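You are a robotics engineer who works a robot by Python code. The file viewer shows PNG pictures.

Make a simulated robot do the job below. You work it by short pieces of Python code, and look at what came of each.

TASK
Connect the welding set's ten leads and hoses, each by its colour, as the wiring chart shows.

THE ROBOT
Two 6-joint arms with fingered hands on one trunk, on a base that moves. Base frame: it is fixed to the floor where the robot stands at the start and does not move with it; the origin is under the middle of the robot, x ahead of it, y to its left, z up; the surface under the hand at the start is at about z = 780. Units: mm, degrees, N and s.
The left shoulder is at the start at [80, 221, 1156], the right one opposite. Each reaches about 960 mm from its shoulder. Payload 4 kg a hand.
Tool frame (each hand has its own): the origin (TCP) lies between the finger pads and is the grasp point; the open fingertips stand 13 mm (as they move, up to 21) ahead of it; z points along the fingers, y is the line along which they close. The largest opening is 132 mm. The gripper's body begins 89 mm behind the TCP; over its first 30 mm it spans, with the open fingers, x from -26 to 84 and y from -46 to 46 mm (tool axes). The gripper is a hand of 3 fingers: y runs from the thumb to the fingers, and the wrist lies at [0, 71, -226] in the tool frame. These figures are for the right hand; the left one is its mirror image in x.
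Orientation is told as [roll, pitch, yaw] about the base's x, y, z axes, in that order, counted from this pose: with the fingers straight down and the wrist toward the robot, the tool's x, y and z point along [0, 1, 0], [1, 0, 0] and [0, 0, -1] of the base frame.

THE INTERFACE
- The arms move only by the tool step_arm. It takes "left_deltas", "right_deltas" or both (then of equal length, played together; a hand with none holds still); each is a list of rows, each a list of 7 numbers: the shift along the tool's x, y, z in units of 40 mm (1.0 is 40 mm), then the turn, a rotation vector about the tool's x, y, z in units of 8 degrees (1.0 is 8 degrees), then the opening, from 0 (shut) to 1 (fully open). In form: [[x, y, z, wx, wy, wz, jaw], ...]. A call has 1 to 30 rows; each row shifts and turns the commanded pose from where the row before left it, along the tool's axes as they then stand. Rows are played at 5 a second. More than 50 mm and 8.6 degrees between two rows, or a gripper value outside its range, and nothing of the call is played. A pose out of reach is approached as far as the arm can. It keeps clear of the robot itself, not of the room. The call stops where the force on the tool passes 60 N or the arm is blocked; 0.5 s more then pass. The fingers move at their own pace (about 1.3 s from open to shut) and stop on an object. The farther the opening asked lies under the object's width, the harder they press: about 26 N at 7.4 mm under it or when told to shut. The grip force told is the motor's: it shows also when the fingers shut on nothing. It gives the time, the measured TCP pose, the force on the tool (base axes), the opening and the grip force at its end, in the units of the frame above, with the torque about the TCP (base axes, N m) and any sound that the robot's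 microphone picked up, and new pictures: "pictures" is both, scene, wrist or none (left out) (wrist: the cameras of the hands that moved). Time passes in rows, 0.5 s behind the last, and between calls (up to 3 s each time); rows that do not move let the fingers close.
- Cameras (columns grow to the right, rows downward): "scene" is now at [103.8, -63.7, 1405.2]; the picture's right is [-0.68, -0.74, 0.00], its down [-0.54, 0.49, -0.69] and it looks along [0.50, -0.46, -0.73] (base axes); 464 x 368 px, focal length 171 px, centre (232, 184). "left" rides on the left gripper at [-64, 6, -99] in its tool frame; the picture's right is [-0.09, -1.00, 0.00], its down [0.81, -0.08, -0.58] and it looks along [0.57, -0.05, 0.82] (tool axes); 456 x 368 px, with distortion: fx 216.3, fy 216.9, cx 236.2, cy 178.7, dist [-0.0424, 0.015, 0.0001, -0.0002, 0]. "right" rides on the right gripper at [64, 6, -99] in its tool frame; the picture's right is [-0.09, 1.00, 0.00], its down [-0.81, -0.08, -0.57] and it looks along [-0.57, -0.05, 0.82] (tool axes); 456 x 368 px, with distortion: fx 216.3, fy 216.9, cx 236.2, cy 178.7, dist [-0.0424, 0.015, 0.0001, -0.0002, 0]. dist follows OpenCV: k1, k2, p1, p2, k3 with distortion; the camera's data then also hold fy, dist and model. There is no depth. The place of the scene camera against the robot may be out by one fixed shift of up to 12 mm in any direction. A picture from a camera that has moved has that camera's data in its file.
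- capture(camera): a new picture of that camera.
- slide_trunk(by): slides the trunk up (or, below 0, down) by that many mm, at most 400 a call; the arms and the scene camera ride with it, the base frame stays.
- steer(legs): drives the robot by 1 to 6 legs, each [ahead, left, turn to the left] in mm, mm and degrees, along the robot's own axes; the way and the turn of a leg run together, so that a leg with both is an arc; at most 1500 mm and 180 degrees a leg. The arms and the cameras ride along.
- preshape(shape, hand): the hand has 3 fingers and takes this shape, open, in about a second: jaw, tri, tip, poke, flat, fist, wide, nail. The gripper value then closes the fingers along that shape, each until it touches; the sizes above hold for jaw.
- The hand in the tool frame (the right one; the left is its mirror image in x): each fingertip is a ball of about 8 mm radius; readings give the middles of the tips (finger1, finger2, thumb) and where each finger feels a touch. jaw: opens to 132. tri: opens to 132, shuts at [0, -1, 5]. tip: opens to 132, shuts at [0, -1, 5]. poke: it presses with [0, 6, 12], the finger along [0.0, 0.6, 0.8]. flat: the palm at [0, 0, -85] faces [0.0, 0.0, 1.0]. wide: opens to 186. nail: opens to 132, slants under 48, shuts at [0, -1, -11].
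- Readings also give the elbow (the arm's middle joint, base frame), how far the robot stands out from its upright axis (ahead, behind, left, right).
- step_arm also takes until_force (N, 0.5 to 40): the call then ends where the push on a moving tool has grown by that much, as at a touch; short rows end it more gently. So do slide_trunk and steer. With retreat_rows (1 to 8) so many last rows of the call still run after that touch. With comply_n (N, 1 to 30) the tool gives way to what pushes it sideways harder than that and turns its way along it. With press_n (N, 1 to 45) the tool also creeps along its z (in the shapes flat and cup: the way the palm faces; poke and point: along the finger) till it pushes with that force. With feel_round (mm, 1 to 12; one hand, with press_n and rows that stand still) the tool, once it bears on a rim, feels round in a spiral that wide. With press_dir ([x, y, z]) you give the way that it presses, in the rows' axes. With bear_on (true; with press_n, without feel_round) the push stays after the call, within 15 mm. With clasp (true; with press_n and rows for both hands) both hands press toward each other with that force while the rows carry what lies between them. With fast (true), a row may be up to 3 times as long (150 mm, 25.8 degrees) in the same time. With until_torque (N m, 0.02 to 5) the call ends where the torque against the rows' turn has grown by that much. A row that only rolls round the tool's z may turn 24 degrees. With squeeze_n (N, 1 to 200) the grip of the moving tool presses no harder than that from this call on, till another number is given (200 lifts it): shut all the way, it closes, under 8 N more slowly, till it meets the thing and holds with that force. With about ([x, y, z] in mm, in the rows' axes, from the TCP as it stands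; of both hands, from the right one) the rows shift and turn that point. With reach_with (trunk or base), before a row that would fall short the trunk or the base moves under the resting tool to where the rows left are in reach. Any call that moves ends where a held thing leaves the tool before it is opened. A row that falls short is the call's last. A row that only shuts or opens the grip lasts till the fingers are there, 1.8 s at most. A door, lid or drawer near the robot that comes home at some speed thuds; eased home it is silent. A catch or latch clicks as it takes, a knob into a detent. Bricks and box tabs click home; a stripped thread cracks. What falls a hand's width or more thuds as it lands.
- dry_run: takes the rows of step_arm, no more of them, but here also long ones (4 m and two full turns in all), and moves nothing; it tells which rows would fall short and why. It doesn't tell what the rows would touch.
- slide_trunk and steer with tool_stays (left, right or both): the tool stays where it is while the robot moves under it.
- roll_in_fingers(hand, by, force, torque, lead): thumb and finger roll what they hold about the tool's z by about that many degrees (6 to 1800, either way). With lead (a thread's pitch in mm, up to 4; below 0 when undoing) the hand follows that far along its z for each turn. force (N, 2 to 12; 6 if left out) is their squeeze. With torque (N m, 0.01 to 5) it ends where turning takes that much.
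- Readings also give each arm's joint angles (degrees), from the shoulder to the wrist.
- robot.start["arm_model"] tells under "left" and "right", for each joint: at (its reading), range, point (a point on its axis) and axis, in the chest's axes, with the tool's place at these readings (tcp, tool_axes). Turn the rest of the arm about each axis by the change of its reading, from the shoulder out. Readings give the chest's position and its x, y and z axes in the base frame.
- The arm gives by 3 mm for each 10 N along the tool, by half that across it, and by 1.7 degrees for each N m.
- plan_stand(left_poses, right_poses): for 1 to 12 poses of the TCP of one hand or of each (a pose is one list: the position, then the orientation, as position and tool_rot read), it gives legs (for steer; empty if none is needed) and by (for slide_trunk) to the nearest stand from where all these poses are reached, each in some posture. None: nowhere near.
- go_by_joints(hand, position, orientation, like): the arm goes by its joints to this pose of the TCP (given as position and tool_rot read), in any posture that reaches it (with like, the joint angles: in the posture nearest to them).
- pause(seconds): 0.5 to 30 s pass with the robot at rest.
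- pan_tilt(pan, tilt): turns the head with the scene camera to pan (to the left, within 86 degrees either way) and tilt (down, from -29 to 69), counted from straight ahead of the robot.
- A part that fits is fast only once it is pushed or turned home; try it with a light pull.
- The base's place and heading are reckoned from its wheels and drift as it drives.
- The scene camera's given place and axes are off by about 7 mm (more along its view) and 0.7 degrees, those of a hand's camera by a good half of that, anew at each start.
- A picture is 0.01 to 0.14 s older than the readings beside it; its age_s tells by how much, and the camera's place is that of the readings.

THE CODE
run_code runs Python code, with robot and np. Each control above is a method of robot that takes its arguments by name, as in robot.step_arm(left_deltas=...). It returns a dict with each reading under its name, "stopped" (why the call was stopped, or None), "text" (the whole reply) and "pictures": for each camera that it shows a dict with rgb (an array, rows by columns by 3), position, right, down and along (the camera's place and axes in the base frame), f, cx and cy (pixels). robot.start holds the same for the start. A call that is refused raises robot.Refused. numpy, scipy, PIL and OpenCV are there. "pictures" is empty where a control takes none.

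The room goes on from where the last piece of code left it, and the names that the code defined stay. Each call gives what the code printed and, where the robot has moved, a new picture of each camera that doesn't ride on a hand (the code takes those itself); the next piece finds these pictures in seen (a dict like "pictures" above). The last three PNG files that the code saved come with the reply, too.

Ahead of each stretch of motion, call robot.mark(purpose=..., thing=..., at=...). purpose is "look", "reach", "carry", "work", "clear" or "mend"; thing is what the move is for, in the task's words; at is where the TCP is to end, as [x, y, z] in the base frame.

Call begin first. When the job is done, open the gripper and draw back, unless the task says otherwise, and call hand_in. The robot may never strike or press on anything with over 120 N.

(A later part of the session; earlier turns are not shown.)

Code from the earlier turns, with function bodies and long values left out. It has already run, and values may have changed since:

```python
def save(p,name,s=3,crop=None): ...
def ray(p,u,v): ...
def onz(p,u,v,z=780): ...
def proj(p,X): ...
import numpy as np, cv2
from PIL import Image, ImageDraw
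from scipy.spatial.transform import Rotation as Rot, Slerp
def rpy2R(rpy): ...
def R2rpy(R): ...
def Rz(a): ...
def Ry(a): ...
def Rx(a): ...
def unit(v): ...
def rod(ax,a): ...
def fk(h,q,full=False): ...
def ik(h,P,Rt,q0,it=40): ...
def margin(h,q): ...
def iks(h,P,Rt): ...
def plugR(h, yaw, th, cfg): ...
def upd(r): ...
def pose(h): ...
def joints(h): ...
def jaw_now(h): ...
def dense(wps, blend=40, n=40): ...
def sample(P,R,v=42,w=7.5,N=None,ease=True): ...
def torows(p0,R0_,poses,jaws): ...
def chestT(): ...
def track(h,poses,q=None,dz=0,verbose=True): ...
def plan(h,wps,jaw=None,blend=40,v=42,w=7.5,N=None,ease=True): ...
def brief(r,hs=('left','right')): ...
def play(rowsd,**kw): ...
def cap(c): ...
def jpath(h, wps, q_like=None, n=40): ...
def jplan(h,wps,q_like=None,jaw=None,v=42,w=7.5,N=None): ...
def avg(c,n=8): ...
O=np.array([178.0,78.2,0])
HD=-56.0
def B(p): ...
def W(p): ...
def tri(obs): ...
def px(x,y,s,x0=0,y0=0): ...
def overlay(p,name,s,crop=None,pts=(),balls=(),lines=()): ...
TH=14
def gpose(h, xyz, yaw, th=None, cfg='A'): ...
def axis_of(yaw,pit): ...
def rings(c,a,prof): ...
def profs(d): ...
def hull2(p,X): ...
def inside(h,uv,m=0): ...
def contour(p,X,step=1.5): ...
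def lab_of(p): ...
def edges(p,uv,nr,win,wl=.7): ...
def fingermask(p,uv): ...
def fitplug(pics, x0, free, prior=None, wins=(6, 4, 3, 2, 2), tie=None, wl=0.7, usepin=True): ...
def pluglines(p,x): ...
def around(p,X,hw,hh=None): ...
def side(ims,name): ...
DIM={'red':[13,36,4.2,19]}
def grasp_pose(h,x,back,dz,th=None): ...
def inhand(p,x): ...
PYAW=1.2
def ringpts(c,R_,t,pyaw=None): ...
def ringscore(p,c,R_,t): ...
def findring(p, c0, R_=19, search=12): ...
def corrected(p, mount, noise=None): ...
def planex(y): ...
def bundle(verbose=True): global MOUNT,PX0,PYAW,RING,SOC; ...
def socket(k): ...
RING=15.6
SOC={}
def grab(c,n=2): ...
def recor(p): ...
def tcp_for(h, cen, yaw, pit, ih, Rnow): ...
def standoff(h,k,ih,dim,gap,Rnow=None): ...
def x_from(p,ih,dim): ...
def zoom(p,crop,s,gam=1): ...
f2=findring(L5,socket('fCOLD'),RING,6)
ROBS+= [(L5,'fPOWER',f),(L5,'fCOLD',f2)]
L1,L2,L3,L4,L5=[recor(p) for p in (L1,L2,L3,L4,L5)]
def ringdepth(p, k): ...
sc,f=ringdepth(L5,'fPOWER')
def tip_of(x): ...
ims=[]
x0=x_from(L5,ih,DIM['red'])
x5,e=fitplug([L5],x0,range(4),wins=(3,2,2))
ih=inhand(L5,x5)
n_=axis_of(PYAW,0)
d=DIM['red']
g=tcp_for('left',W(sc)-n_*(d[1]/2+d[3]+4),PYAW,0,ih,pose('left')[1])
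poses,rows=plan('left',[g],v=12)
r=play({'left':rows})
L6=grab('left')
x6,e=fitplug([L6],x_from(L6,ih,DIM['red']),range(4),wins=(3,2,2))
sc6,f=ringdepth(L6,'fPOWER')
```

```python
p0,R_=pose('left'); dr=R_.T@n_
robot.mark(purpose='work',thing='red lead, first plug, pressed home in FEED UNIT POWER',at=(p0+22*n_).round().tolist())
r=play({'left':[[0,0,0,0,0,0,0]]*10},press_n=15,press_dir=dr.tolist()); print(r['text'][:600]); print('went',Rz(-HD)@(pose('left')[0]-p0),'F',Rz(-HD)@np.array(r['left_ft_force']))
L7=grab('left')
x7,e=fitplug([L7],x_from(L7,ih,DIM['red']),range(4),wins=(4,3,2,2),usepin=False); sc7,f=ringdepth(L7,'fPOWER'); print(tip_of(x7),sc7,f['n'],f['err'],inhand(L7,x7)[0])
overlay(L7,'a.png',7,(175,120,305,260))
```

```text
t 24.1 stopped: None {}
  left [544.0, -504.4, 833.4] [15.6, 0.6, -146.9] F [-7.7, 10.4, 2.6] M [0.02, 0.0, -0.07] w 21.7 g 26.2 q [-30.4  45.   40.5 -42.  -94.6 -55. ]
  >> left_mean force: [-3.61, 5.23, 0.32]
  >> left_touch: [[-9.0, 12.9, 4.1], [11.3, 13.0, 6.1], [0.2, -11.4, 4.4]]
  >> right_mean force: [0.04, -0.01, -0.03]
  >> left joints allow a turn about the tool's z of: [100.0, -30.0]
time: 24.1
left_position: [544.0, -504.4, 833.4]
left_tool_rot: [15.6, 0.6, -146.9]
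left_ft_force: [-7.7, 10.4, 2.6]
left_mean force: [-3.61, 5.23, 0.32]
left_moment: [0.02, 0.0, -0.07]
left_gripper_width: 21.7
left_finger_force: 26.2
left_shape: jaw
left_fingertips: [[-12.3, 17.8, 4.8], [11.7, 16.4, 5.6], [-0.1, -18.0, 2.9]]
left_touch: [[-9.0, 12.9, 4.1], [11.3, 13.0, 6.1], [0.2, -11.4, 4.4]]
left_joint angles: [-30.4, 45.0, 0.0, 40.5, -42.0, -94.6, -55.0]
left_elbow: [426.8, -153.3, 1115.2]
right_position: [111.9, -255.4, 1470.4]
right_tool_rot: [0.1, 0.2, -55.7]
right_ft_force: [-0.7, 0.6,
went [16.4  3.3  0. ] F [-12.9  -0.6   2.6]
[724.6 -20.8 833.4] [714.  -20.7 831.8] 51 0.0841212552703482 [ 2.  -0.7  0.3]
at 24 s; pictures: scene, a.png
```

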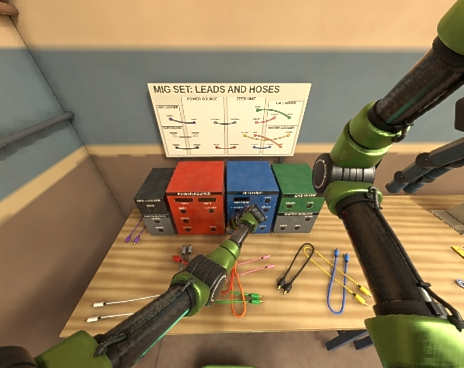

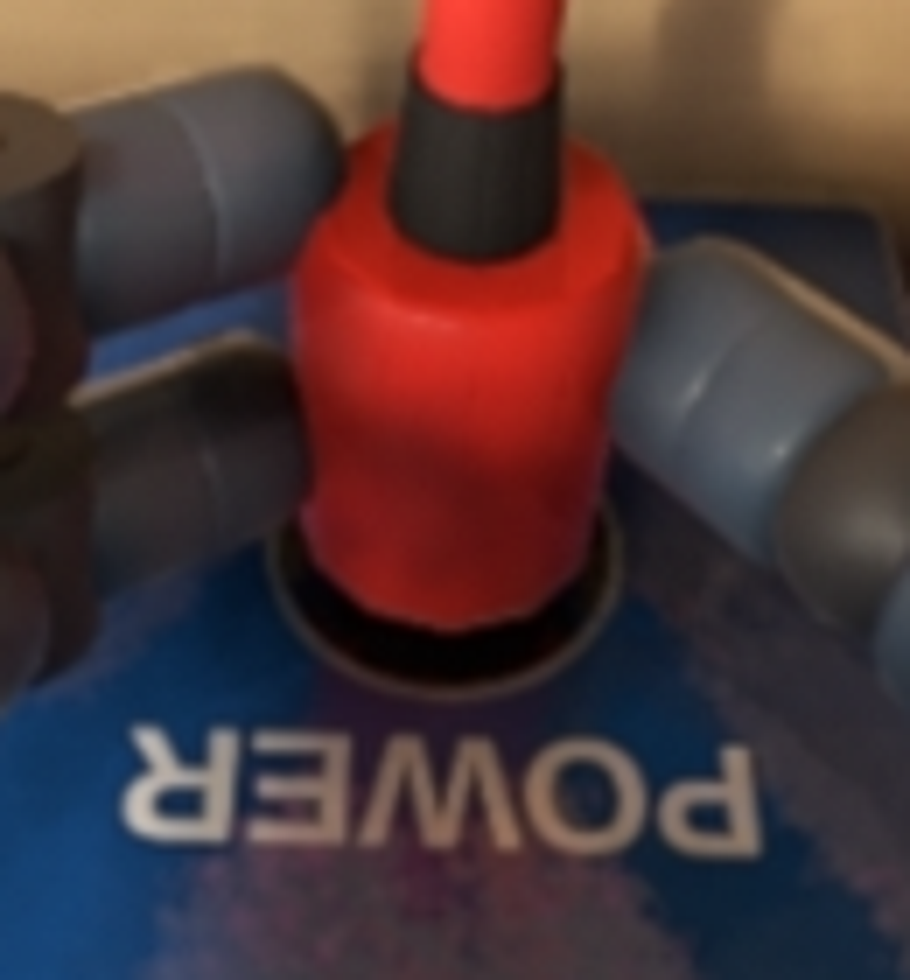

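```python
r=play({'left':[[0,0,0,0,0,0,0]]*6},press_n=24,press_dir=dr.tolist()); print('went',Rz(-HD)@(pose('left')[0]-p0),'F',Rz(-HD)@np.array(r['left_ft_force'])); print(r['text'][-300:])
L8=grab('left')
x8,e=fitplug([L8],x_from(L8,ih,DIM['red']),range(4),wins=(4,3,2,2),usepin=False); sc8,f=ringdepth(L8,'fPOWER'); print(tip_of(x8),sc8,f['n'],f['err'],inhand(L8,x8)[0])
side([zoom(p,(190,120,290,260),7,.7) for p in (L7,L8)],'a.png')
```

```text
t 25.7 stopped: None {'heard': 'snap'}
  left [545.3, -510.7, 833.6] [15.3, 0.6, -146.8] F [-10.6, 16.7, 3.7] M [0.02, 0.0, -0.06] w 22.0 g 25.8 q [-30.1  47.4  36.  -41.9 -93.1 -54. ]
  >> left_mean force: [-9.68, 13.86, 3.22]
  >> left_touch: [[-8.8, 13.3, 5.2], [9.5, 13.1, 6.0], [-0.3, -11.3, 3.6]]
  >> right_mean force: [0.12, -0.25, 0.01]
  >> left joints allow a turn about the tool's z of: [100.0, -20.0]
  >> heard: snap
went [22.4  0.8  0.2] F [-19.8   0.6   3.7]
]
trunk travel left (down, up): [-606.0, 234.0]
robot x, y, heading: [178.0, 78.2, -56.0]
stands out: [715.0, 290.0, 318.0, 311.0]
chest position: [178.8, 77.6, 1353.5]
chest axes: [[0.5626, -0.8268, -0.0002], [0.8267, 0.5626, 0.0009], [-0.0007, -0.0007, 1.0]]
head pan, tilt: [0.1, 38.0]
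heard: snap
[731.6 -21.6 832.2] [715.5 -21.9 830.6] 45 0.09765477380058317 [ 2.6 -1.9  1.8]
at 26 s; pictures: scene, a.png
```

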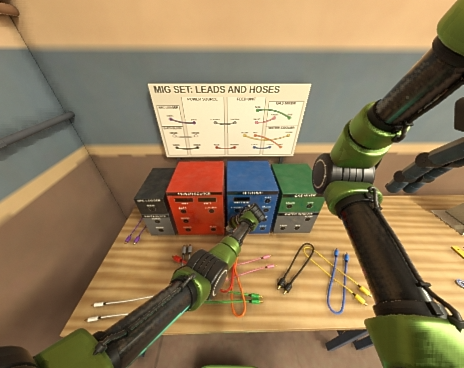

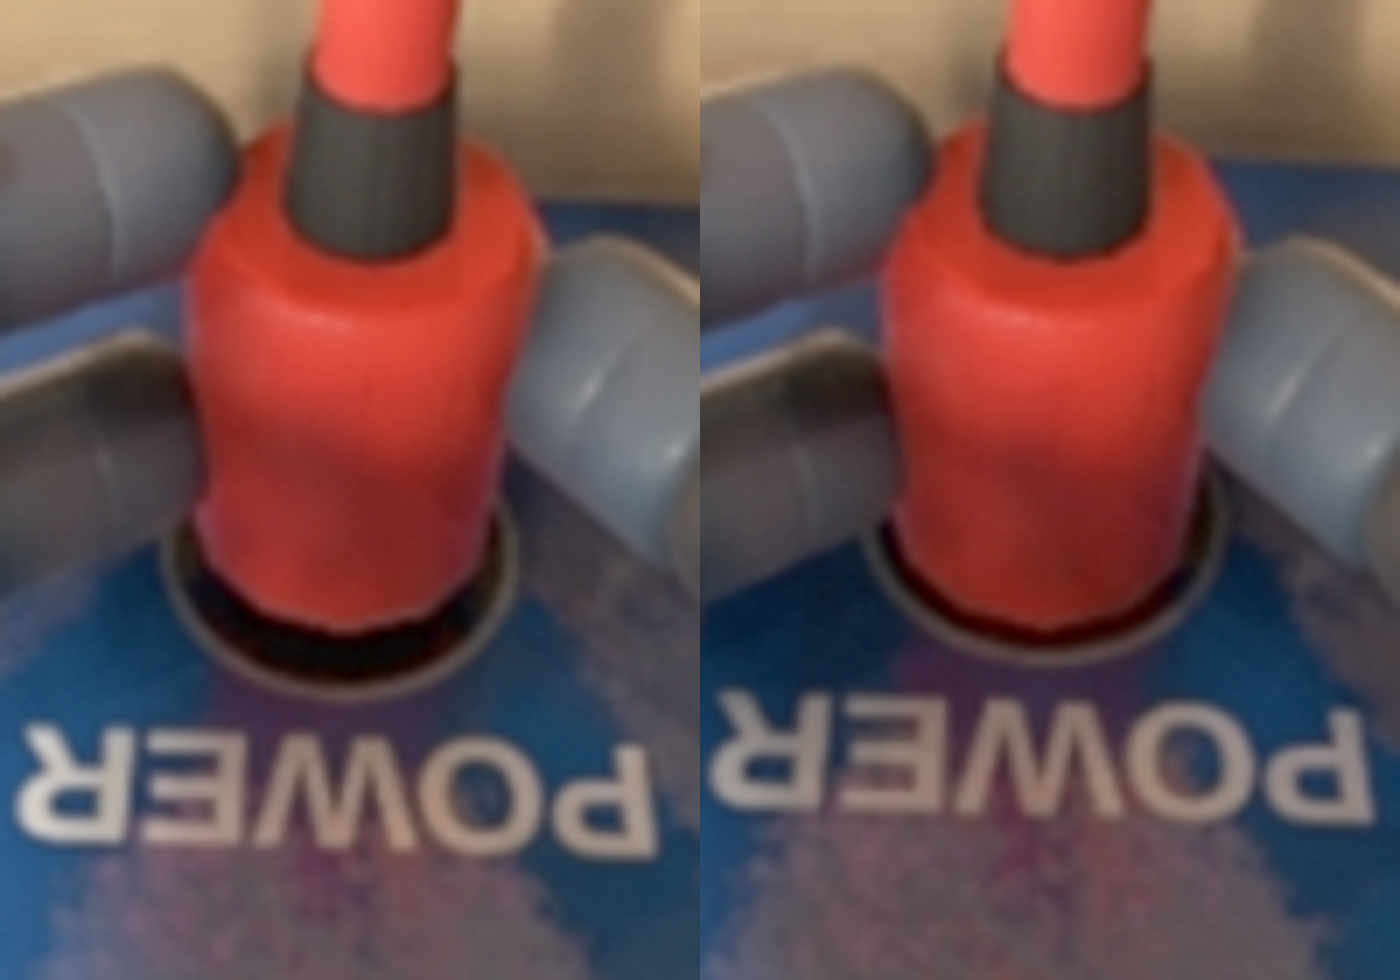

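```python
p1,R_=pose('left'); dr=R_.T@n_
robot.mark(purpose='work',thing='red lead, first plug, light pull to check',at=(p1-n_).round().tolist())
r=play({'left':[list(-dr*1.2/40)+[0,0,0,0]]}); print('went',Rz(-HD)@(pose('left')[0]-p1),'F',Rz(-HD)@np.array(r['left_ft_force']))
```

```text
t 26.1 stopped: None {}
  left [545.3, -510.6, 833.6] [15.3, 0.6, -146.8] F [-9.8, 14.4, 3.6] M [0.0, -0.02, -0.06] w 22.0 g 26.1 q [-30.2  47.   36.8 -41.9 -93.4 -54.2]
  >> left_touch: [[-9.4, 12.7, 5.2], [11.5, 12.7, 6.4], [0.4, -12.2, 4.1]]
  >> left joints allow a turn about the tool's z of: [100.0, -20.0]
went [-0.1  0.1  0. ] F [-17.4  -0.1   3.6]
at 26 s; pictures: scene
```

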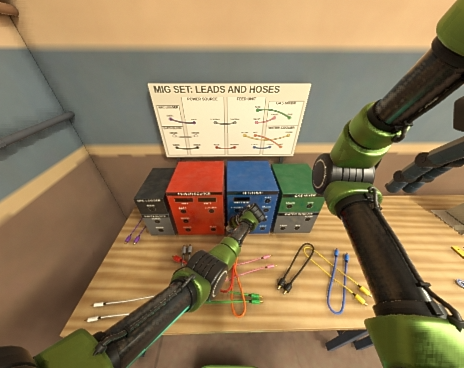

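```python
r=play({'left':[[0,0,0,0,0,0,0]]*6},press_n=4,press_dir=(-dr).tolist()); print('went',Rz(-HD)@(pose('left')[0]-p1),'F',Rz(-HD)@np.array(r['left_ft_force']))
L9=grab('left'); side([zoom(p,(190,120,290,260),7,.7) for p in (L8,L9)],'a.png')
```

```text
t 27.5 stopped: None {}
  left [545.6, -508.0, 834.0] [16.3, 0.4, -146.7] F [6.3, -6.7, 0.9] M [-0.04, -0.04, -0.05] w 21.6 g 25.9 q [-30.5  44.4  41.9 -42.3 -94.8 -54.9]
  >> left_mean force: [2.45, -2.91, 1.11]
  >> left_touch: [[-8.6, 12.7, 5.4], [10.4, 13.5, 5.3], [0.0, -11.5, 4.2]]
  >> right_mean force: [0.01, 0.03, 0.06]
  >> left joints allow a turn about the tool's z of: [100.0, -40.0]
went [-2.1  1.8  0.4] F [9.1 1.5 0.9]
at 28 s; pictures: scene, a.png
```

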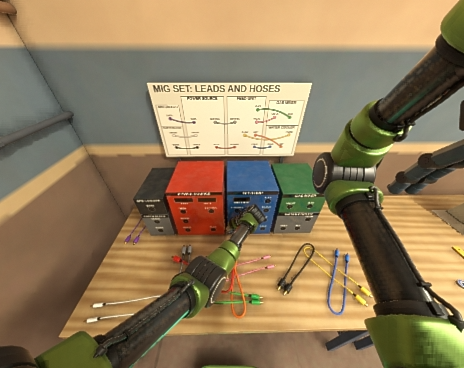

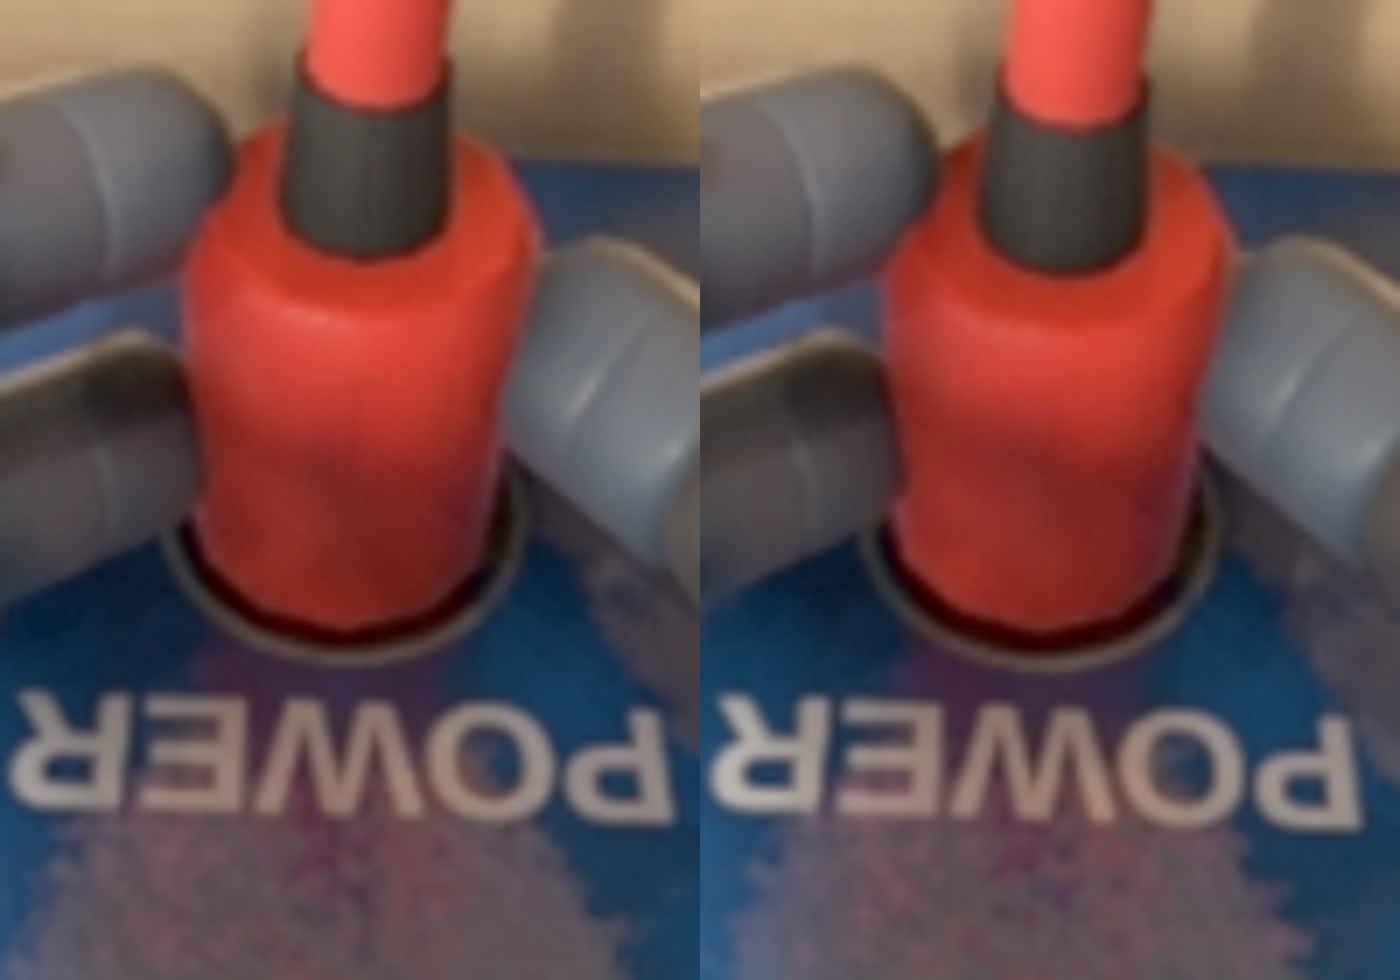

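```python
lib8 = r'''
def topview(p,name,xr=(300,760),yr=(-640,640),s=1.15,z=791,grid=50,lines=()):
    xs_=np.arange(xr[1],xr[0],-1/s); ys_=np.arange(yr[1],yr[0],-1/s); Y,X=np.meshgrid(ys_,xs_)
    Pw=np.stack([X,Y,np.full_like(X,z)],-1)@Rz(HD).T+O; uv,zz=proj(p,Pw)
    uv[zz<20]=-100
    if 'dist' in p: uv[np.linalg.norm(Pw-p['position'],axis=-1)>2.2*zz]=-100
    im=Image.fromarray(cv2.remap(p['rgb'],uv[...,0].astype(np.float32),uv[...,1].astype(np.float32),cv2.INTER_CUBIC)); d=ImageDraw.Draw(im,'RGBA')
    for x in range(int(np.ceil(xr[0]/grid))*grid,xr[1],grid):
        d.line([0,(xr[1]-x)*s,im.width,(xr[1]-x)*s],fill=(0,0,0,45)); d.text((2,(xr[1]-x)*s-11),str(x),fill=(255,255,255))
    for y in range(int(np.ceil(yr[0]/grid))*grid,yr[1],grid):
        d.line([(yr[1]-y)*s,0,(yr[1]-y)*s,im.height],fill=(0,0,0,45)); d.text(((yr[1]-y)*s+2,im.height-12),str(y),fill=(255,255,255))
    im.save(name); return im
def qfor(h,p,R,dz=0,dxy=(0,0)):
    c,C=chestT(); c=c+[0,0,dz]+Rz(HD)@[dxy[0],dxy[1],0]; best=(-99,None)
    for q0 in ([0,20,80,-40,-90,-80],[0,20,80,40,-90,80],[0,20,80,0,-70,-160],[0,20,80,0,-70,160],[0,20,70,0,-110,0]):
        q,ok=ik(h,C.T@(p-c),C.T@R,q0)
        if ok:
            q=(q+180)%360-180; m=min(margin(h,q),q[2]-10)
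            if q[4]<0 and m>best[0]: best=(round(float(m),1),q.round())
    return best
def reach(xy,yaw,z=796,hs=('left','right'),dzs=(-100,0,100),th=None,dxy=(0,0)):
    for h in hs:
        print(h,xy,yaw,[(dz,)+tuple(qfor(h,*gpose(h,[xy[0],xy[1],z],yaw,th),dz,dxy)) for dz in dzs])
'''
exec(lib8); open('lib8.py','w').write(lib8)
ROBS+=[(L6,'fPOWER',ringdepth(L6,'fPOWER')[1])]; bundle()
S3=grab('scene'); topview(S3,'a.png')
```

```text
plane 715.9 yaw 2.11 ring 15.63 sd [2.14, 0.14, 0.09] rms 0.49
left [-1.39, 0.62, 4.66, 0.0, 0.31, -0.01]
right [-0.0, 0.0, 0.0, -0.0, 0.0, 0.0]
scene [0.7, 2.13, -9.95, -0.62, -0.04, -0.54]
noise sd [0.43, 0.59, 0.51, 0.03, 0.03, 0.01]
at 28 s; pictures: a.png
```

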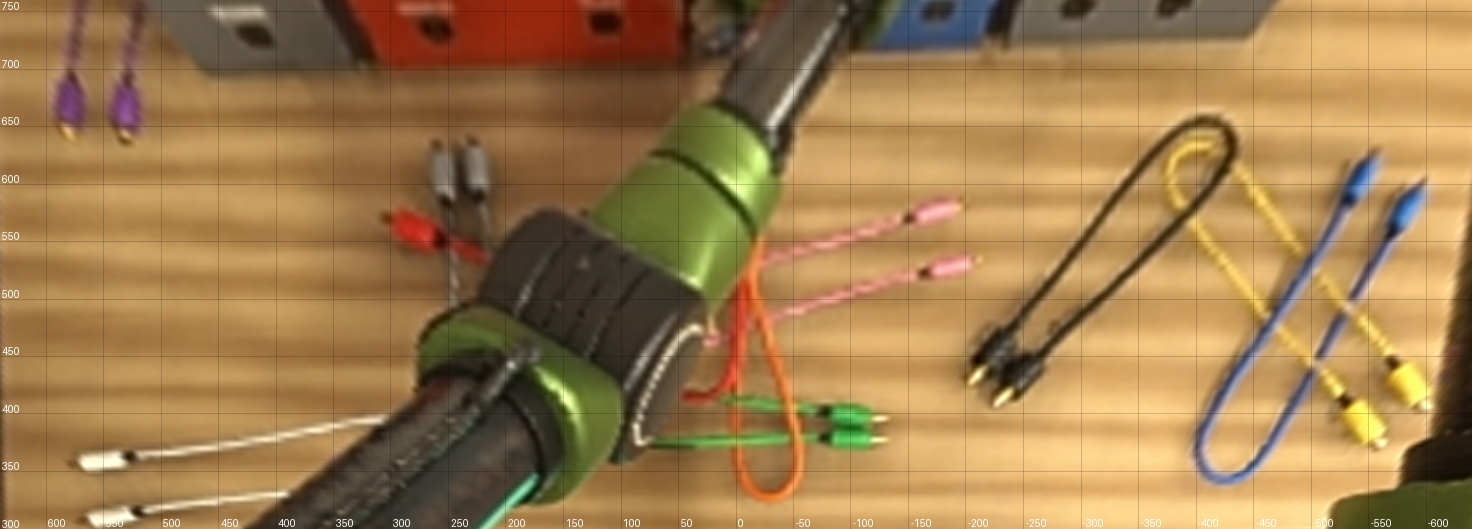

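```python
print('red2'); reach((561,279),67); reach((561,279),67,th=22,hs=('left',),dzs=(0,100,200))
print('pPLUS'); reach((690,108),2,836)
print('white'); reach((358,550),92,dzs=(-200,-100,0,100))
print('purple'); reach((672,530),180,dzs=(-100,0,100)); reach((672,530),180,dzs=(-100,0,100),dxy=(60,150))
print('black'); reach((440,-240),140)
print('blue'); reach((600,-540),-30)
print('yellow'); reach((400,-545),-140)
print('green'); reach((380,-100),-90)
print('pink'); reach((530,-185),-78)
for k in SOC:
    s_=socket(k); print(k,s_,[(h,qfor(h,*gpose(h,s_+[-24,0,4],2))[0]) for h in ('left','right')])
```

```text
red2
left (561, 279) 67 [(-100, -24.9, array([  -3.,   25.,   86.,  -38., -140.,  -39.])), (0, -11.8, array([  -3.,   23.,   72.,  -30., -127.,  -27.])), (100, 5.4, array([  -3.,   27.,   49.,  -25., -110.,  -17.]))]
right (561, 279) 67 [(-100, 38.1, array([ -50.,   40.,   59.,  -35.,  -77., -100.])), (0, 27.9, array([-50.,  43.,  38., -40., -62., -88.])), (100, -99, None)]
left (561, 279) 67 [(0, -10.2, array([  -6.,   21.,   73.,  -35., -125.,  -22.])), (100, 6.2, array([  -6.,   25.,   50.,  -30., -109.,  -10.])), (200, -99, None)]
pPLUS
left (690, 108) 2 [(-100, 7.4, array([ -19.,   36.,   74.,  -44., -108.,  -79.])), (0, 18.7, array([-19.,  34.,  60., -42., -96., -68.])), (100, 22.1, array([-19.,  40.,  32., -43., -80., -54.]))]
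right (690, 108) 2 [(-100, 11.6, array([ -36.,   57.,   36.,  -41., -103.,  -57.])), (0, -99, None), (100, -99, None)]
white
left (358, 550) 92 [(-200, -28.2, array([  38.,   20.,  112.,  -62., -143.,  -79.])), (-100, -19.1, array([  38.,   13.,  103.,  -47., -134.,  -60.])), (0, -7.3, array([  38.,   10.,   90.,  -39., -122.,  -46.])), (100, 6.6, array([  38.,   11.,   72.,  -34., -108.,  -35.]))]
right (358, 550) 92 [(-200, -99, None), (-100, -99, None), (0, -99, None), (100, -99, None)]
purple
left (672, 530) 180 [(-100, -99, None), (0, -99, None), (100, -99, None)]
right (672, 530) 180 [(-100, -99, None), (0, -99, None), (100, -99, None)]
left (672, 530) 180 [(-100, -5.1, array([  21.,   43.,   55.,   38., -120.,   87.])), (0, 12.3, array([  21.,   48.,   28.,   33., -103.,   74.])), (100, -99, None)]
right (672, 530) 180 [(-100, -99, None), (0, -99, None), (100, -99, None)]
black
left (440, -240) 140 [(-100, 11.9, array([ -45.,   43.,   54.,   42., -103.,  108.])), (0, 17.5, array([-45.,  49.,  27.,  41., -87.,  94.])), (100, -99, None)]
right (440, -240) 140 [(-100, 7.8, array([  18.,    2.,  117.,   44., -107.,  136.])), (0, 20.1, array([ 18.,  -2., 104.,  42., -95., 124.])), (100, 32.6, array([ 18.,  -1.,  87.,  42., -82., 113.]))]
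blue
left (600, -540) -30 [(-100, -99, None), (0, -99, None), (100, -99, None)]
right (600, -540) -30 [(-100, 18.9, array([ 25.,  30.,  78., -41., -96., -89.])), (0, 31.0, array([ 25.,  29.,  63., -41., -84., -78.])), (100, 23.6, array([ 25.,  36.,  34., -45., -68., -62.]))]
yellow
left (400, -545) -140 [(-100, -99, None), (0, -99, None), (100, -99, None)]
right (400, -545) -140 [(-100, -36.6, array([  41.,   26.,   84.,   -9., -152.,    8.])), (0, -20.9, array([  41.,   24.,   70.,   -6., -136.,   12.])), (100, -1.3, array([  41.,   28.,   46.,   -5., -116.,   14.]))]
green
left (380, -100) -90 [(-100, 27.1, array([ -50.,   -0.,  120.,  -22.,  -83., -130.])), (0, 40.2, array([ -50.,   -4.,  107.,  -24.,  -67., -123.])), (100, 57.1, array([ -50.,   -4.,   89.,  -28.,  -52., -115.]))]
right (380, -100) -90 [(-100, -43.8, array([ -25.,    7.,  111.,   17., -159.,   44.])), (0, -27.9, array([ -25.,    4.,   98.,   10., -143.,   36.])), (100, -11.2, array([ -25.,    5.,   80.,    8., -126.,   33.]))]
pink
left (530, -185) -78 [(-100, 36.9, array([ -45.,   24.,   87.,  -27.,  -78., -120.])), (0, 50.8, array([ -45.,   22.,   73.,  -29.,  -64., -112.])), (100, 40.1, array([ -45.,   26.,   50.,  -36.,  -48., -100.]))]
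right (530, -185) -78 [(-100, -35.4, array([ -11.,   23.,   88.,  -23., -150.,  -11.])), (0, -20.4, array([ -11.,   21.,   75.,  -16., -135.,   -3.])), (100, -2.2, array([ -11.,   24.,   53.,  -13., -117.,    3.]))]
logDATA [ 701.2  398.2 1002. ] [('left', 15.0), ('right', -99)]
eSENSE [701.2 398.1 906.6] [('left', 25.5), ('right', -99)]
eWORK [701.2 398.  831.4] [('left', 34.6), ('right', -99)]
pDATA [706.7 248.  981.4] [('left', 8.2), ('right', -99)]
pSENSE [706.7 247.8 906.6] [('left', 15.9), ('right', -99)]
pMINUS [706.7 248.  831.9] [('left', 24.5), ('right', -99)]
pCONTROL [711.8 109.1 981.2] [('left', 2.5), ('right', 5.1)]
pPLUS [711.8 109.2 831.4] [('left', 18.5), ('right', -99)]
fCONTROL [716.7 -21.6 981. ] [('left', 1.4), ('right', 3.2)]
fPOWER [716.6 -20.7 831. ] [('left', 20.7), ('right', 20.0)]
fFLOW [719.2 -91.3 906.2] [('left', 12.9), ('right', 12.3)]
fGAS [ 722.  -165.6 1045.5] [('left', -99), ('right', 2.1)]
fVALVE [ 722.  -165.7  980.9] [('left', -99), ('right', 7.8)]
fHOT [ 722.  -166.2  906.7] [('left', -99), ('right', 15.3)]
fCOLD [ 722.  -167.2  831.2] [('left', -99), ('right', 24.1)]
gVALVE [ 726.3 -281.4 1005.8] [('left', -99), ('right', 11.5)]
gGAS [ 730.  -382.3 1005.8] [('left', -99), ('right', 18.0)]
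cCOLD [ 726.3 -283.3  829.2] [('left', -99), ('right', 31.2)]
cHOT [ 729.3 -363.8  829.2] [('left', -99), ('right', 37.0)]
cFLOW [ 730.7 -401.8  904.5] [('left', -99), ('right', 30.5)]
at 28 s; pictures: none, as the robot has not moved
```

```python
def release(h,wd,wps=(),back=45,blend=30,**kw):
    p0,R_=pose(h); n=axis_of(PYAW,0)
    poses,rows=plan(h,[(p0-R_[:,2]*back-n*8,R_)]+list(wps),jaw=wd/132,blend=blend,**kw)
    return poses,[[0,0,0,0,0,0,wd/132]]+rows
poses,rows=release('left',37,back=25)
robot.mark(purpose='clear',thing='red lead, first plug',at=(poses[-1][0]+[0,0,110]).round().tolist())
r=play({'left':rows})
r=upd(robot.slide_trunk(by=110)); print(B(r['left_position']),r['chest position'])
wp=gpose('left',[558,273,862],65)
poses,rows=plan('left',[wp]); track('left',poses); print(len(rows))
robot.mark(purpose='reach',thing='red lead, second plug',at=W([559,275,798]).round().tolist())
r=play({'left':rows})
La=grab('left'); S4=grab('scene')
x,e=fitplug([La],np.r_[561,279,793,67,0,DIM['red']],range(4),wins=(10,8,6,4,3,2,2)); print(x,e)
overlay(La,'a.png',3,lines=pluglines(La,x))
```

```text
t 30.4 stopped: None {}
  left [535.6, -493.1, 857.6] [16.1, 0.3, -146.8] F [-0.9, 0.1, 0.1] M [0.0, -0.03, -0.01] w 36.0 g 0.0 q [ -31.2   40.    53.6  -42.9 -100.7  -59.4]
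  >> left joints allow a turn about the tool's z of: [100.0, -240.0]
[673.1 -23.4 965.8] [180.3, 73.1, 1463.9]
left margin -4.8 end q [  -3.   23.   65.  -28. -120.  -24.]
11
t 34.1 stopped: None {}
  left [635.5, -352.8, 907.7] [15.2, -0.3, -111.3] F [0.2, -0.1, 0.3] M [0.0, -0.01, 0.02] w 36.0 g 0.1 q [ -18.8   27.4   65.4  -37.  -115.3  -40.5]
  >> left hand out of reach, approached as far as the arm can: row 6 (row 6: joint 5 at its end (1 is at the shoulder); short by 11.0 mm and 2.0 degrees)
  >> left joints allow a turn about the tool's z of: [130.0, 0.0]
[555.6 274.7 796.2  66.9   0.   12.6  34.5   4.1  17.7] 0.14426217969477856
at 34 s; pictures: scene, a.png
```

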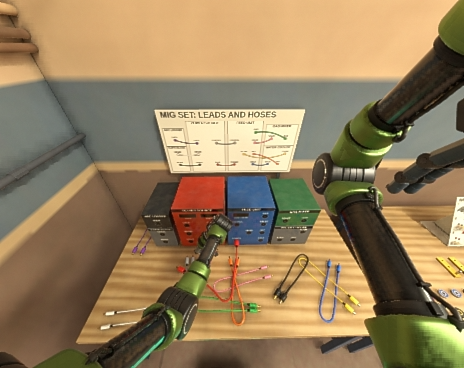

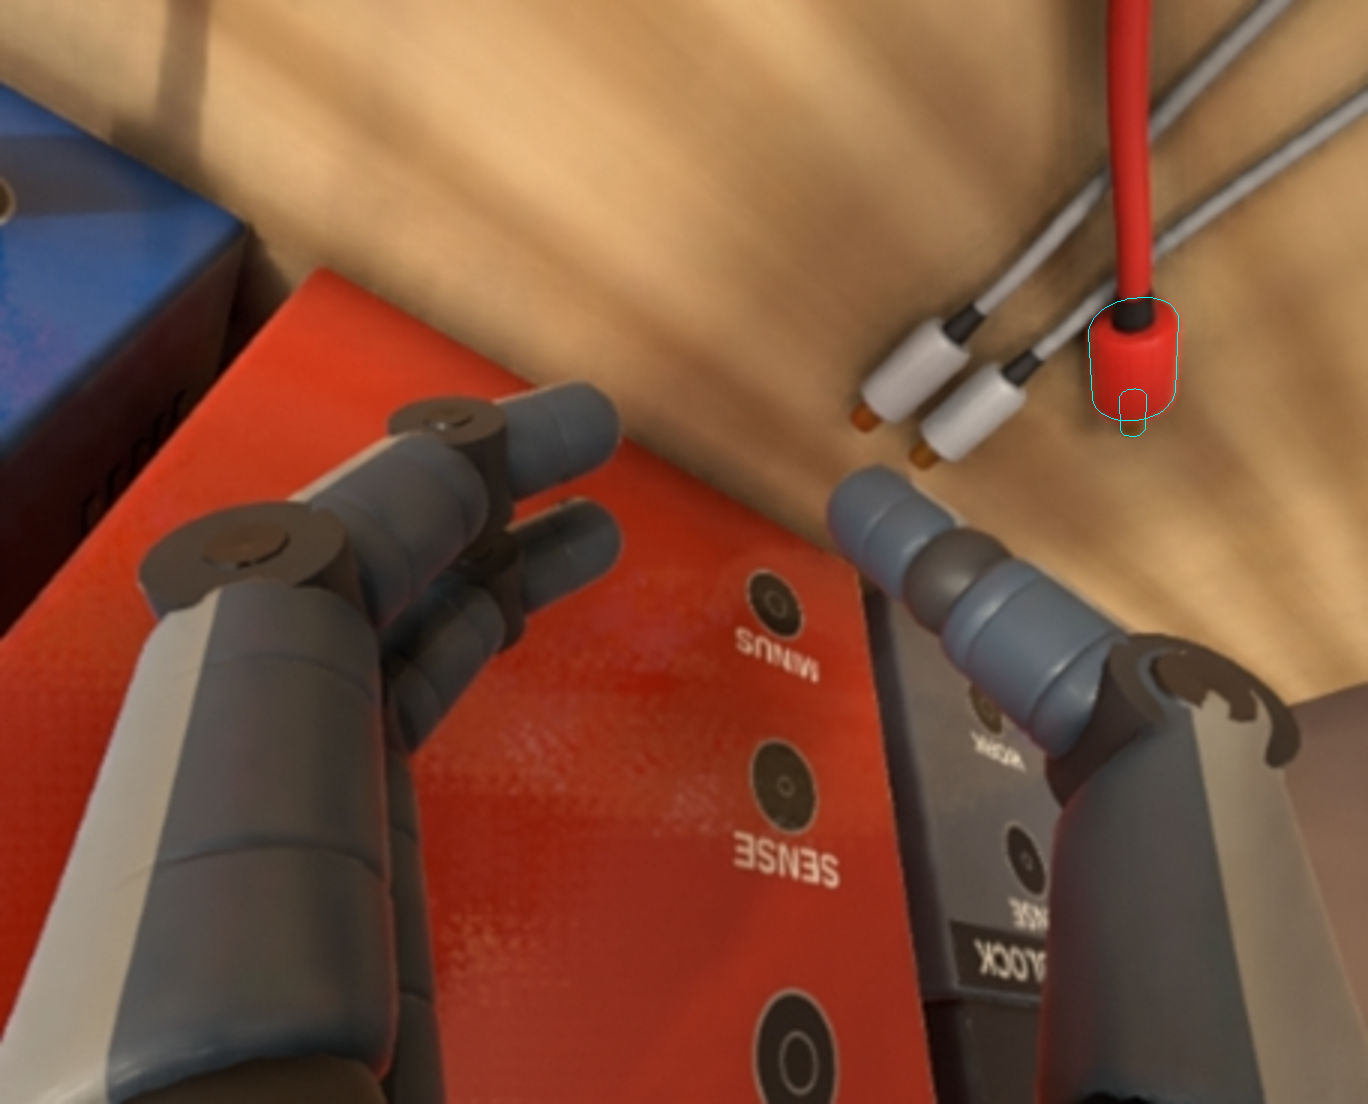

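```python
lib9 = r'''
def lean(R,yaw,deg):
    # roll the hand about the plug's axis; deg>0 tips the wrist toward the thumb's side
    a=axis_of(yaw,0); Rr=Rot.from_rotvec(a*deg,degrees=True).as_matrix()
    if ((Rr@(-R[:,2]))@R[:,1])*deg>0: Rr=Rr.T
    return Rr@R
def check(h,poses,rows,need=1.0):
    mm,qs=track(h,poses); ok=mm>=need
    if ok and len(rows)<=30:
        t=robot.dry_run(**{h+'_deltas':rows})['text']
        if 'every row is in reach' not in t: print(t[:400]); ok=False
    if not ok: print(qs.round()); raise RuntimeError('path not in reach; nothing moved')
def go(h,wps,purpose,thing,at=None,joint=False,like=None,need=1.0,pre=(),**kw):
    poses,rows=(jplan(h,wps,like,**kw) if joint else plan(h,wps,**kw)); rows=list(pre)+rows
    check(h,poses,rows,need)
    robot.mark(purpose=purpose,thing=thing,at=np.round(wps[-1][0] if at is None else at).tolist())
    r=play({h:rows}); print('  bench',B(r[h+'_position']),'aim',B(wps[-1][0]),len(rows),'rows'); return r
def onTable(r): return ZT+r
def seeplug(pics,col,x0,wins=(10,8,6,4,3,2,2),zsd=1.5,show='a.png',wl=.7,dims=False):
    d=DIM[col]; x0=np.r_[x0[0],x0[1],ZT+d[0],x0[2],0,d]
    x,e=fitplug(pics,x0,[0,1,3],wins=wins,wl=wl)
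    x,e=fitplug(pics,x,[0,1,2,3]+([5,6,7,8] if dims else []),wins=(3,2,2),prior={2:zsd*.35},wl=wl); print(col,x,'err %.2f'%e)
    if show:
        p=pics[-1]; a=overlay(p,'/tmp/t.png',2,lines=pluglines(p,x)); b=overlay(p,'/tmp/t.png',7,around(p,W(x[:3]),45,52),lines=pluglines(p,x)); side([a,b],show)
    return x
def grasp_at(h,x,back=None,th=None,ln=0):
    th=TH if th is None else th; s,c=np.sin(np.radians(th)),np.cos(np.radians(th))
    back=(23-x[6]/2)-1.5 if back is None else back          # keeps the leading fingertip behind the plug's front face
    R=plugR(h,x[3]+HD,th,'A'); 
    if ln: R=lean(R,x[3],ln)
    a=axis_of(x[3],0); up=-R[:,2]+a*(R[:,2]@a); up=unit(up)
    p=W(x[:3])-back*a+4.3*up
    low=min((p+R@np.array(t))[2] for t in ([12,x[5]+12,5],[-12,x[5]+12,5],[0,-x[5]-12,4]))-8
    p[2]+=max(0,x[2]-x[5]+0.8-low)
    return p,R
'''
exec(lib9); open('lib9.py','w').write(lib9); ZT=781.5
x=seeplug([La],'red',[556,277,67],show=None)
g=grasp_at('left',x,ln=4); pre=(g[0]+[0,0,38],lean(g[1],x[3],5)); print(B(g[0]),qfor('left',*g),qfor('left',*pre))
r=go('left',[pre],'reach','red lead, second plug',at=g[0],joint=True)
Lb=grab('left'); x=seeplug([La,Lb],'red',x[[0,1,3]],wins=(6,4,3,2))
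```

```text
red [555.7 275.2 795.8  66.8   0.   12.6  34.5   4.1  17.7] err 0.14
[553.7 271.4 800. ] (7.0, array([  -3.,   22.,   55.,  -24., -108.,  -16.])) (2.6, array([  -2.,   17.,   71.,  -23., -112.,  -19.]))
left margin 0.7 end q [  -2.   17.   71.  -23. -112.  -19.]
[[ -17.   27.   65.  -35. -114.  -38.]
 [ -13.   24.   66.  -32. -114.  -33.]
 [ -10.   22.   68.  -29. -113.  -29.]
 [  -6.   20.   69.  -26. -113.  -24.]
 [  -3.   18.   70.  -24. -113.  -21.]
 [  -2.   17.   71.  -23. -112.  -19.]]
Traceback (most recent call last):
  File "code30", line 41, in <module>
    r=go('left',[pre],'reach','red lead, second plug',at=g[0],joint=True)
RuntimeError: path not in reach; nothing moved
at 34 s; pictures: none, as the robot has not moved
```

```python
r=go('left',[pre],'reach','red lead, second plug',at=g[0],joint=True,need=0)
Lb=grab('left'); x=seeplug([La,Lb],'red',x[[0,1,3]],wins=(6,4,3,2)); seeplug([Lb],'red',x[[0,1,3]],wins=(6,4,3,2))
```

```text
left margin 0.7 end q [  -2.   17.   71.  -23. -112.  -19.]
t 35.7 stopped: None {}
  left [711.2, -229.4, 837.8] [13.7, -9.0, -79.4] F [0.4, 0.3, 0.6] M [-0.01, -0.03, -0.01] w 36.0 g 0.1 q [  -2.    16.2   72.1  -22.9 -112.8  -19.9]
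  >> left joints allow a turn about the tool's z of: [150.0, -190.0]
  bench [553.2 270.  837.8] aim [553.7 271.4 838. ] 6 rows
red [555.3 276.9 793.8  67.1   0.   12.6  34.5   4.1  17.7] err 0.37
red [554.2 275.2 796.   67.    0.   12.6  34.5   4.1  17.7] err 0.20
at 36 s; pictures: scene, t.png, a.png
```

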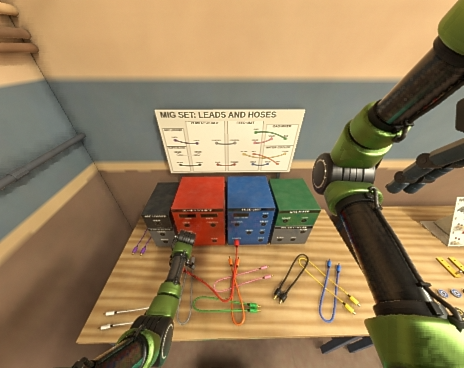

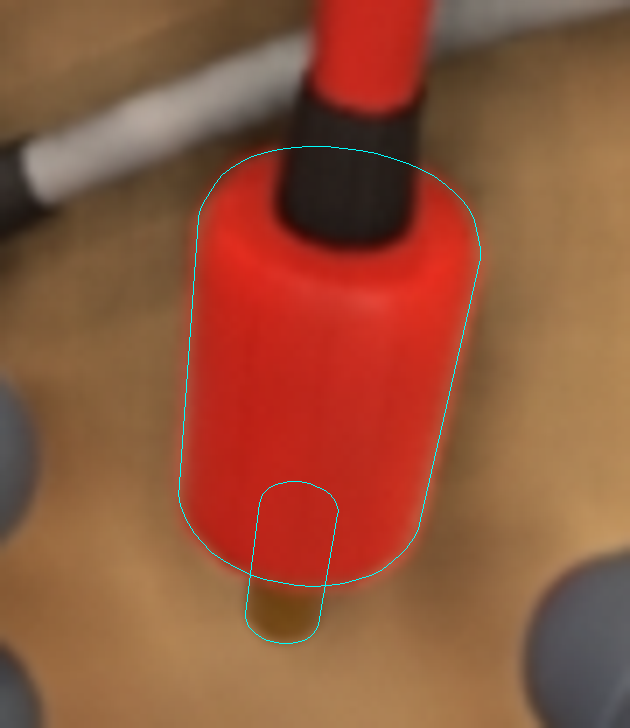

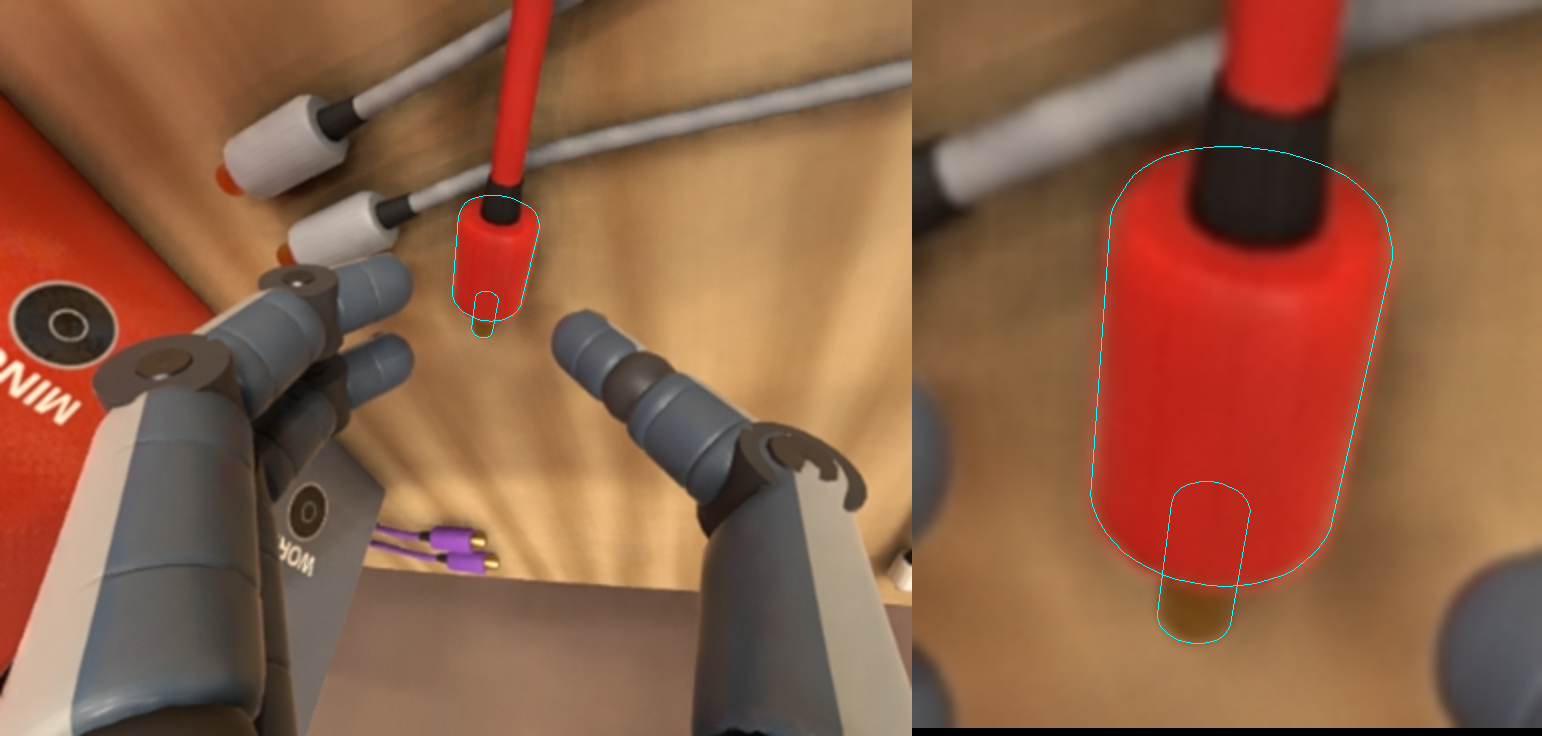

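```python
def addrings(p,keys=None,minn=60,verbose=True):
    n=0
    for k in (keys or SOC):
        uv,z=proj(p,W(socket(k)))
        if z<60 or z>420 or not(8<uv[0]<448 and 8<uv[1]<360) or np.linalg.norm(W(socket(k))-p['position'])>1.9*z: continue
        f=findring(p,socket(k),RING,5)
        if f and f['n']>=minn and f['err']<.14 and abs(f['r']/RING-1)<.07 and f['score']>2:
            ROBS.append((p,k,f)); n+=1
            if verbose: print('  ring',k,f['c']-socket(k),round(f['r'],2),f['n'])
    return n
addrings(La); addrings(Lb); bundle()
Lb=recor(Lb); x=seeplug([Lb],'red',x[[0,1,3]],wins=(6,4,3,2),show=None)
def pick(h,g,thing,wd,v=20,need=0.5,squeeze=None):
    p0,R_=pose(h); wps=[g]
    if p0[2]-g[0][2]>30: wps=[(g[0]+[0,0,22],Slerp([0,1],Rot.from_matrix([R_,g[1]]))(.8).as_matrix()),g]
    poses,rows=plan(h,wps,jaw=wd/132,v=v,blend=8)
    rows+=[[0,0,0,0,0,0,wd/132],[0,0,0,0,0,0,0.]]
    check(h,poses,rows,need); robot.mark(purpose='reach',thing=thing,at=g[0].round().tolist())
    r=play({h:rows}); print('  bench',B(r[h+'_position']),'aim',B(g[0]),r[h+'_fingertips']); return r
def held(h,col,ih0,pit=None,show='a.png',wl=.7,usepin=True,p=None):
    p=p or grab(h); d=DIM[col]; x0=x_from(p,ih0,d)
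    if pit is not None: x0[4]=pit
    x,e=fitplug([p],x0,range(4),wins=(5,4,3,2,2),wl=wl,usepin=usepin); ih=inhand(p,x)
    print('held',x[:5],'err %.2f'%e,'in hand',ih[0],ih[1]*100)
    if show: side([overlay(p,'/tmp/t.png',2),overlay(p,'/tmp/t.png',5,(180,105,300,252),lines=pluglines(p,x))],show)
    return p,x,ih
g=grasp_at('left',x,ln=3)
r=pick('left',g,'red lead, second plug',35)
ih0=(g[1].T@(W(x[:3])-g[0]),g[1].T@axis_of(x[3],0)); print(ih0[0])
Lc,xh,ih=held('left','red',ih0)
```

```text
ring pDATA [0.  3.  1.6] 15.86 60
  ring pSENSE [0. 3. 0.] 15.88 90
  ring pMINUS [ 0.   2.5 -1.2] 15.87 90
  ring eWORK [ 0.   5.5 -0.3] 16.0 90
  ring pMINUS [ 0.   2.1 -1.2] 15.73 90
plane 713.6 yaw 2.15 ring 15.57 sd [1.18, 0.12, 0.05] rms 0.53
left [-1.35, -0.6, 4.15, 0.23, 0.14, 0.14]
right [0.0, 0.0, -0.0, -0.0, 0.0, 0.0]
scene [0.87, 2.72, -9.09, -0.73, -0.02, -0.57]
noise sd [0.32, 0.63, 0.66, 0.03, 0.04, 0.05]
red [554.2 273.5 795.1  66.7   0.   12.6  34.5   4.1  17.7] err 0.21
left margin 2.4 end q [  -3.   23.   55.  -24. -109.  -16.]
t 38.1 stopped: None {}
  left [712.2, -230.9, 800.3] [14.1, -3.2, -79.1] F [0.9, -2.1, 4.6] M [-0.14, 0.0, 0.03] w 22.2 g 25.8 q [  -3.1   22.2   56.1  -23.8 -109.1  -16.4]
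  >> left_mean force: [0.26, -1.52, 5.06]
  >> left_touch: [[-12.5, 16.3, 3.7], [11.7, 12.8, 5.8], [0.0, -9.8, 3.9]]
  >> right_mean force: [0.19, -0.02, -0.09]
  >> left joints allow a turn about the tool's z of: [150.0, -190.0]
  bench [555.  270.  800.3] aim [552.3 269.7 799.4] [[-11.8, 21.6, 3.6], [11.4, 17.6, 4.9], [-0.3, -16.4, 3.3]]
[ 3.1 -0.   5.2]
held [555.4 269.8 793.2  69.4   0.1] err 0.25 in hand [-1.8  0.1  6.9] [97.  -4.4 23.9]
at 38 s; pictures: scene, t.png, a.png
```

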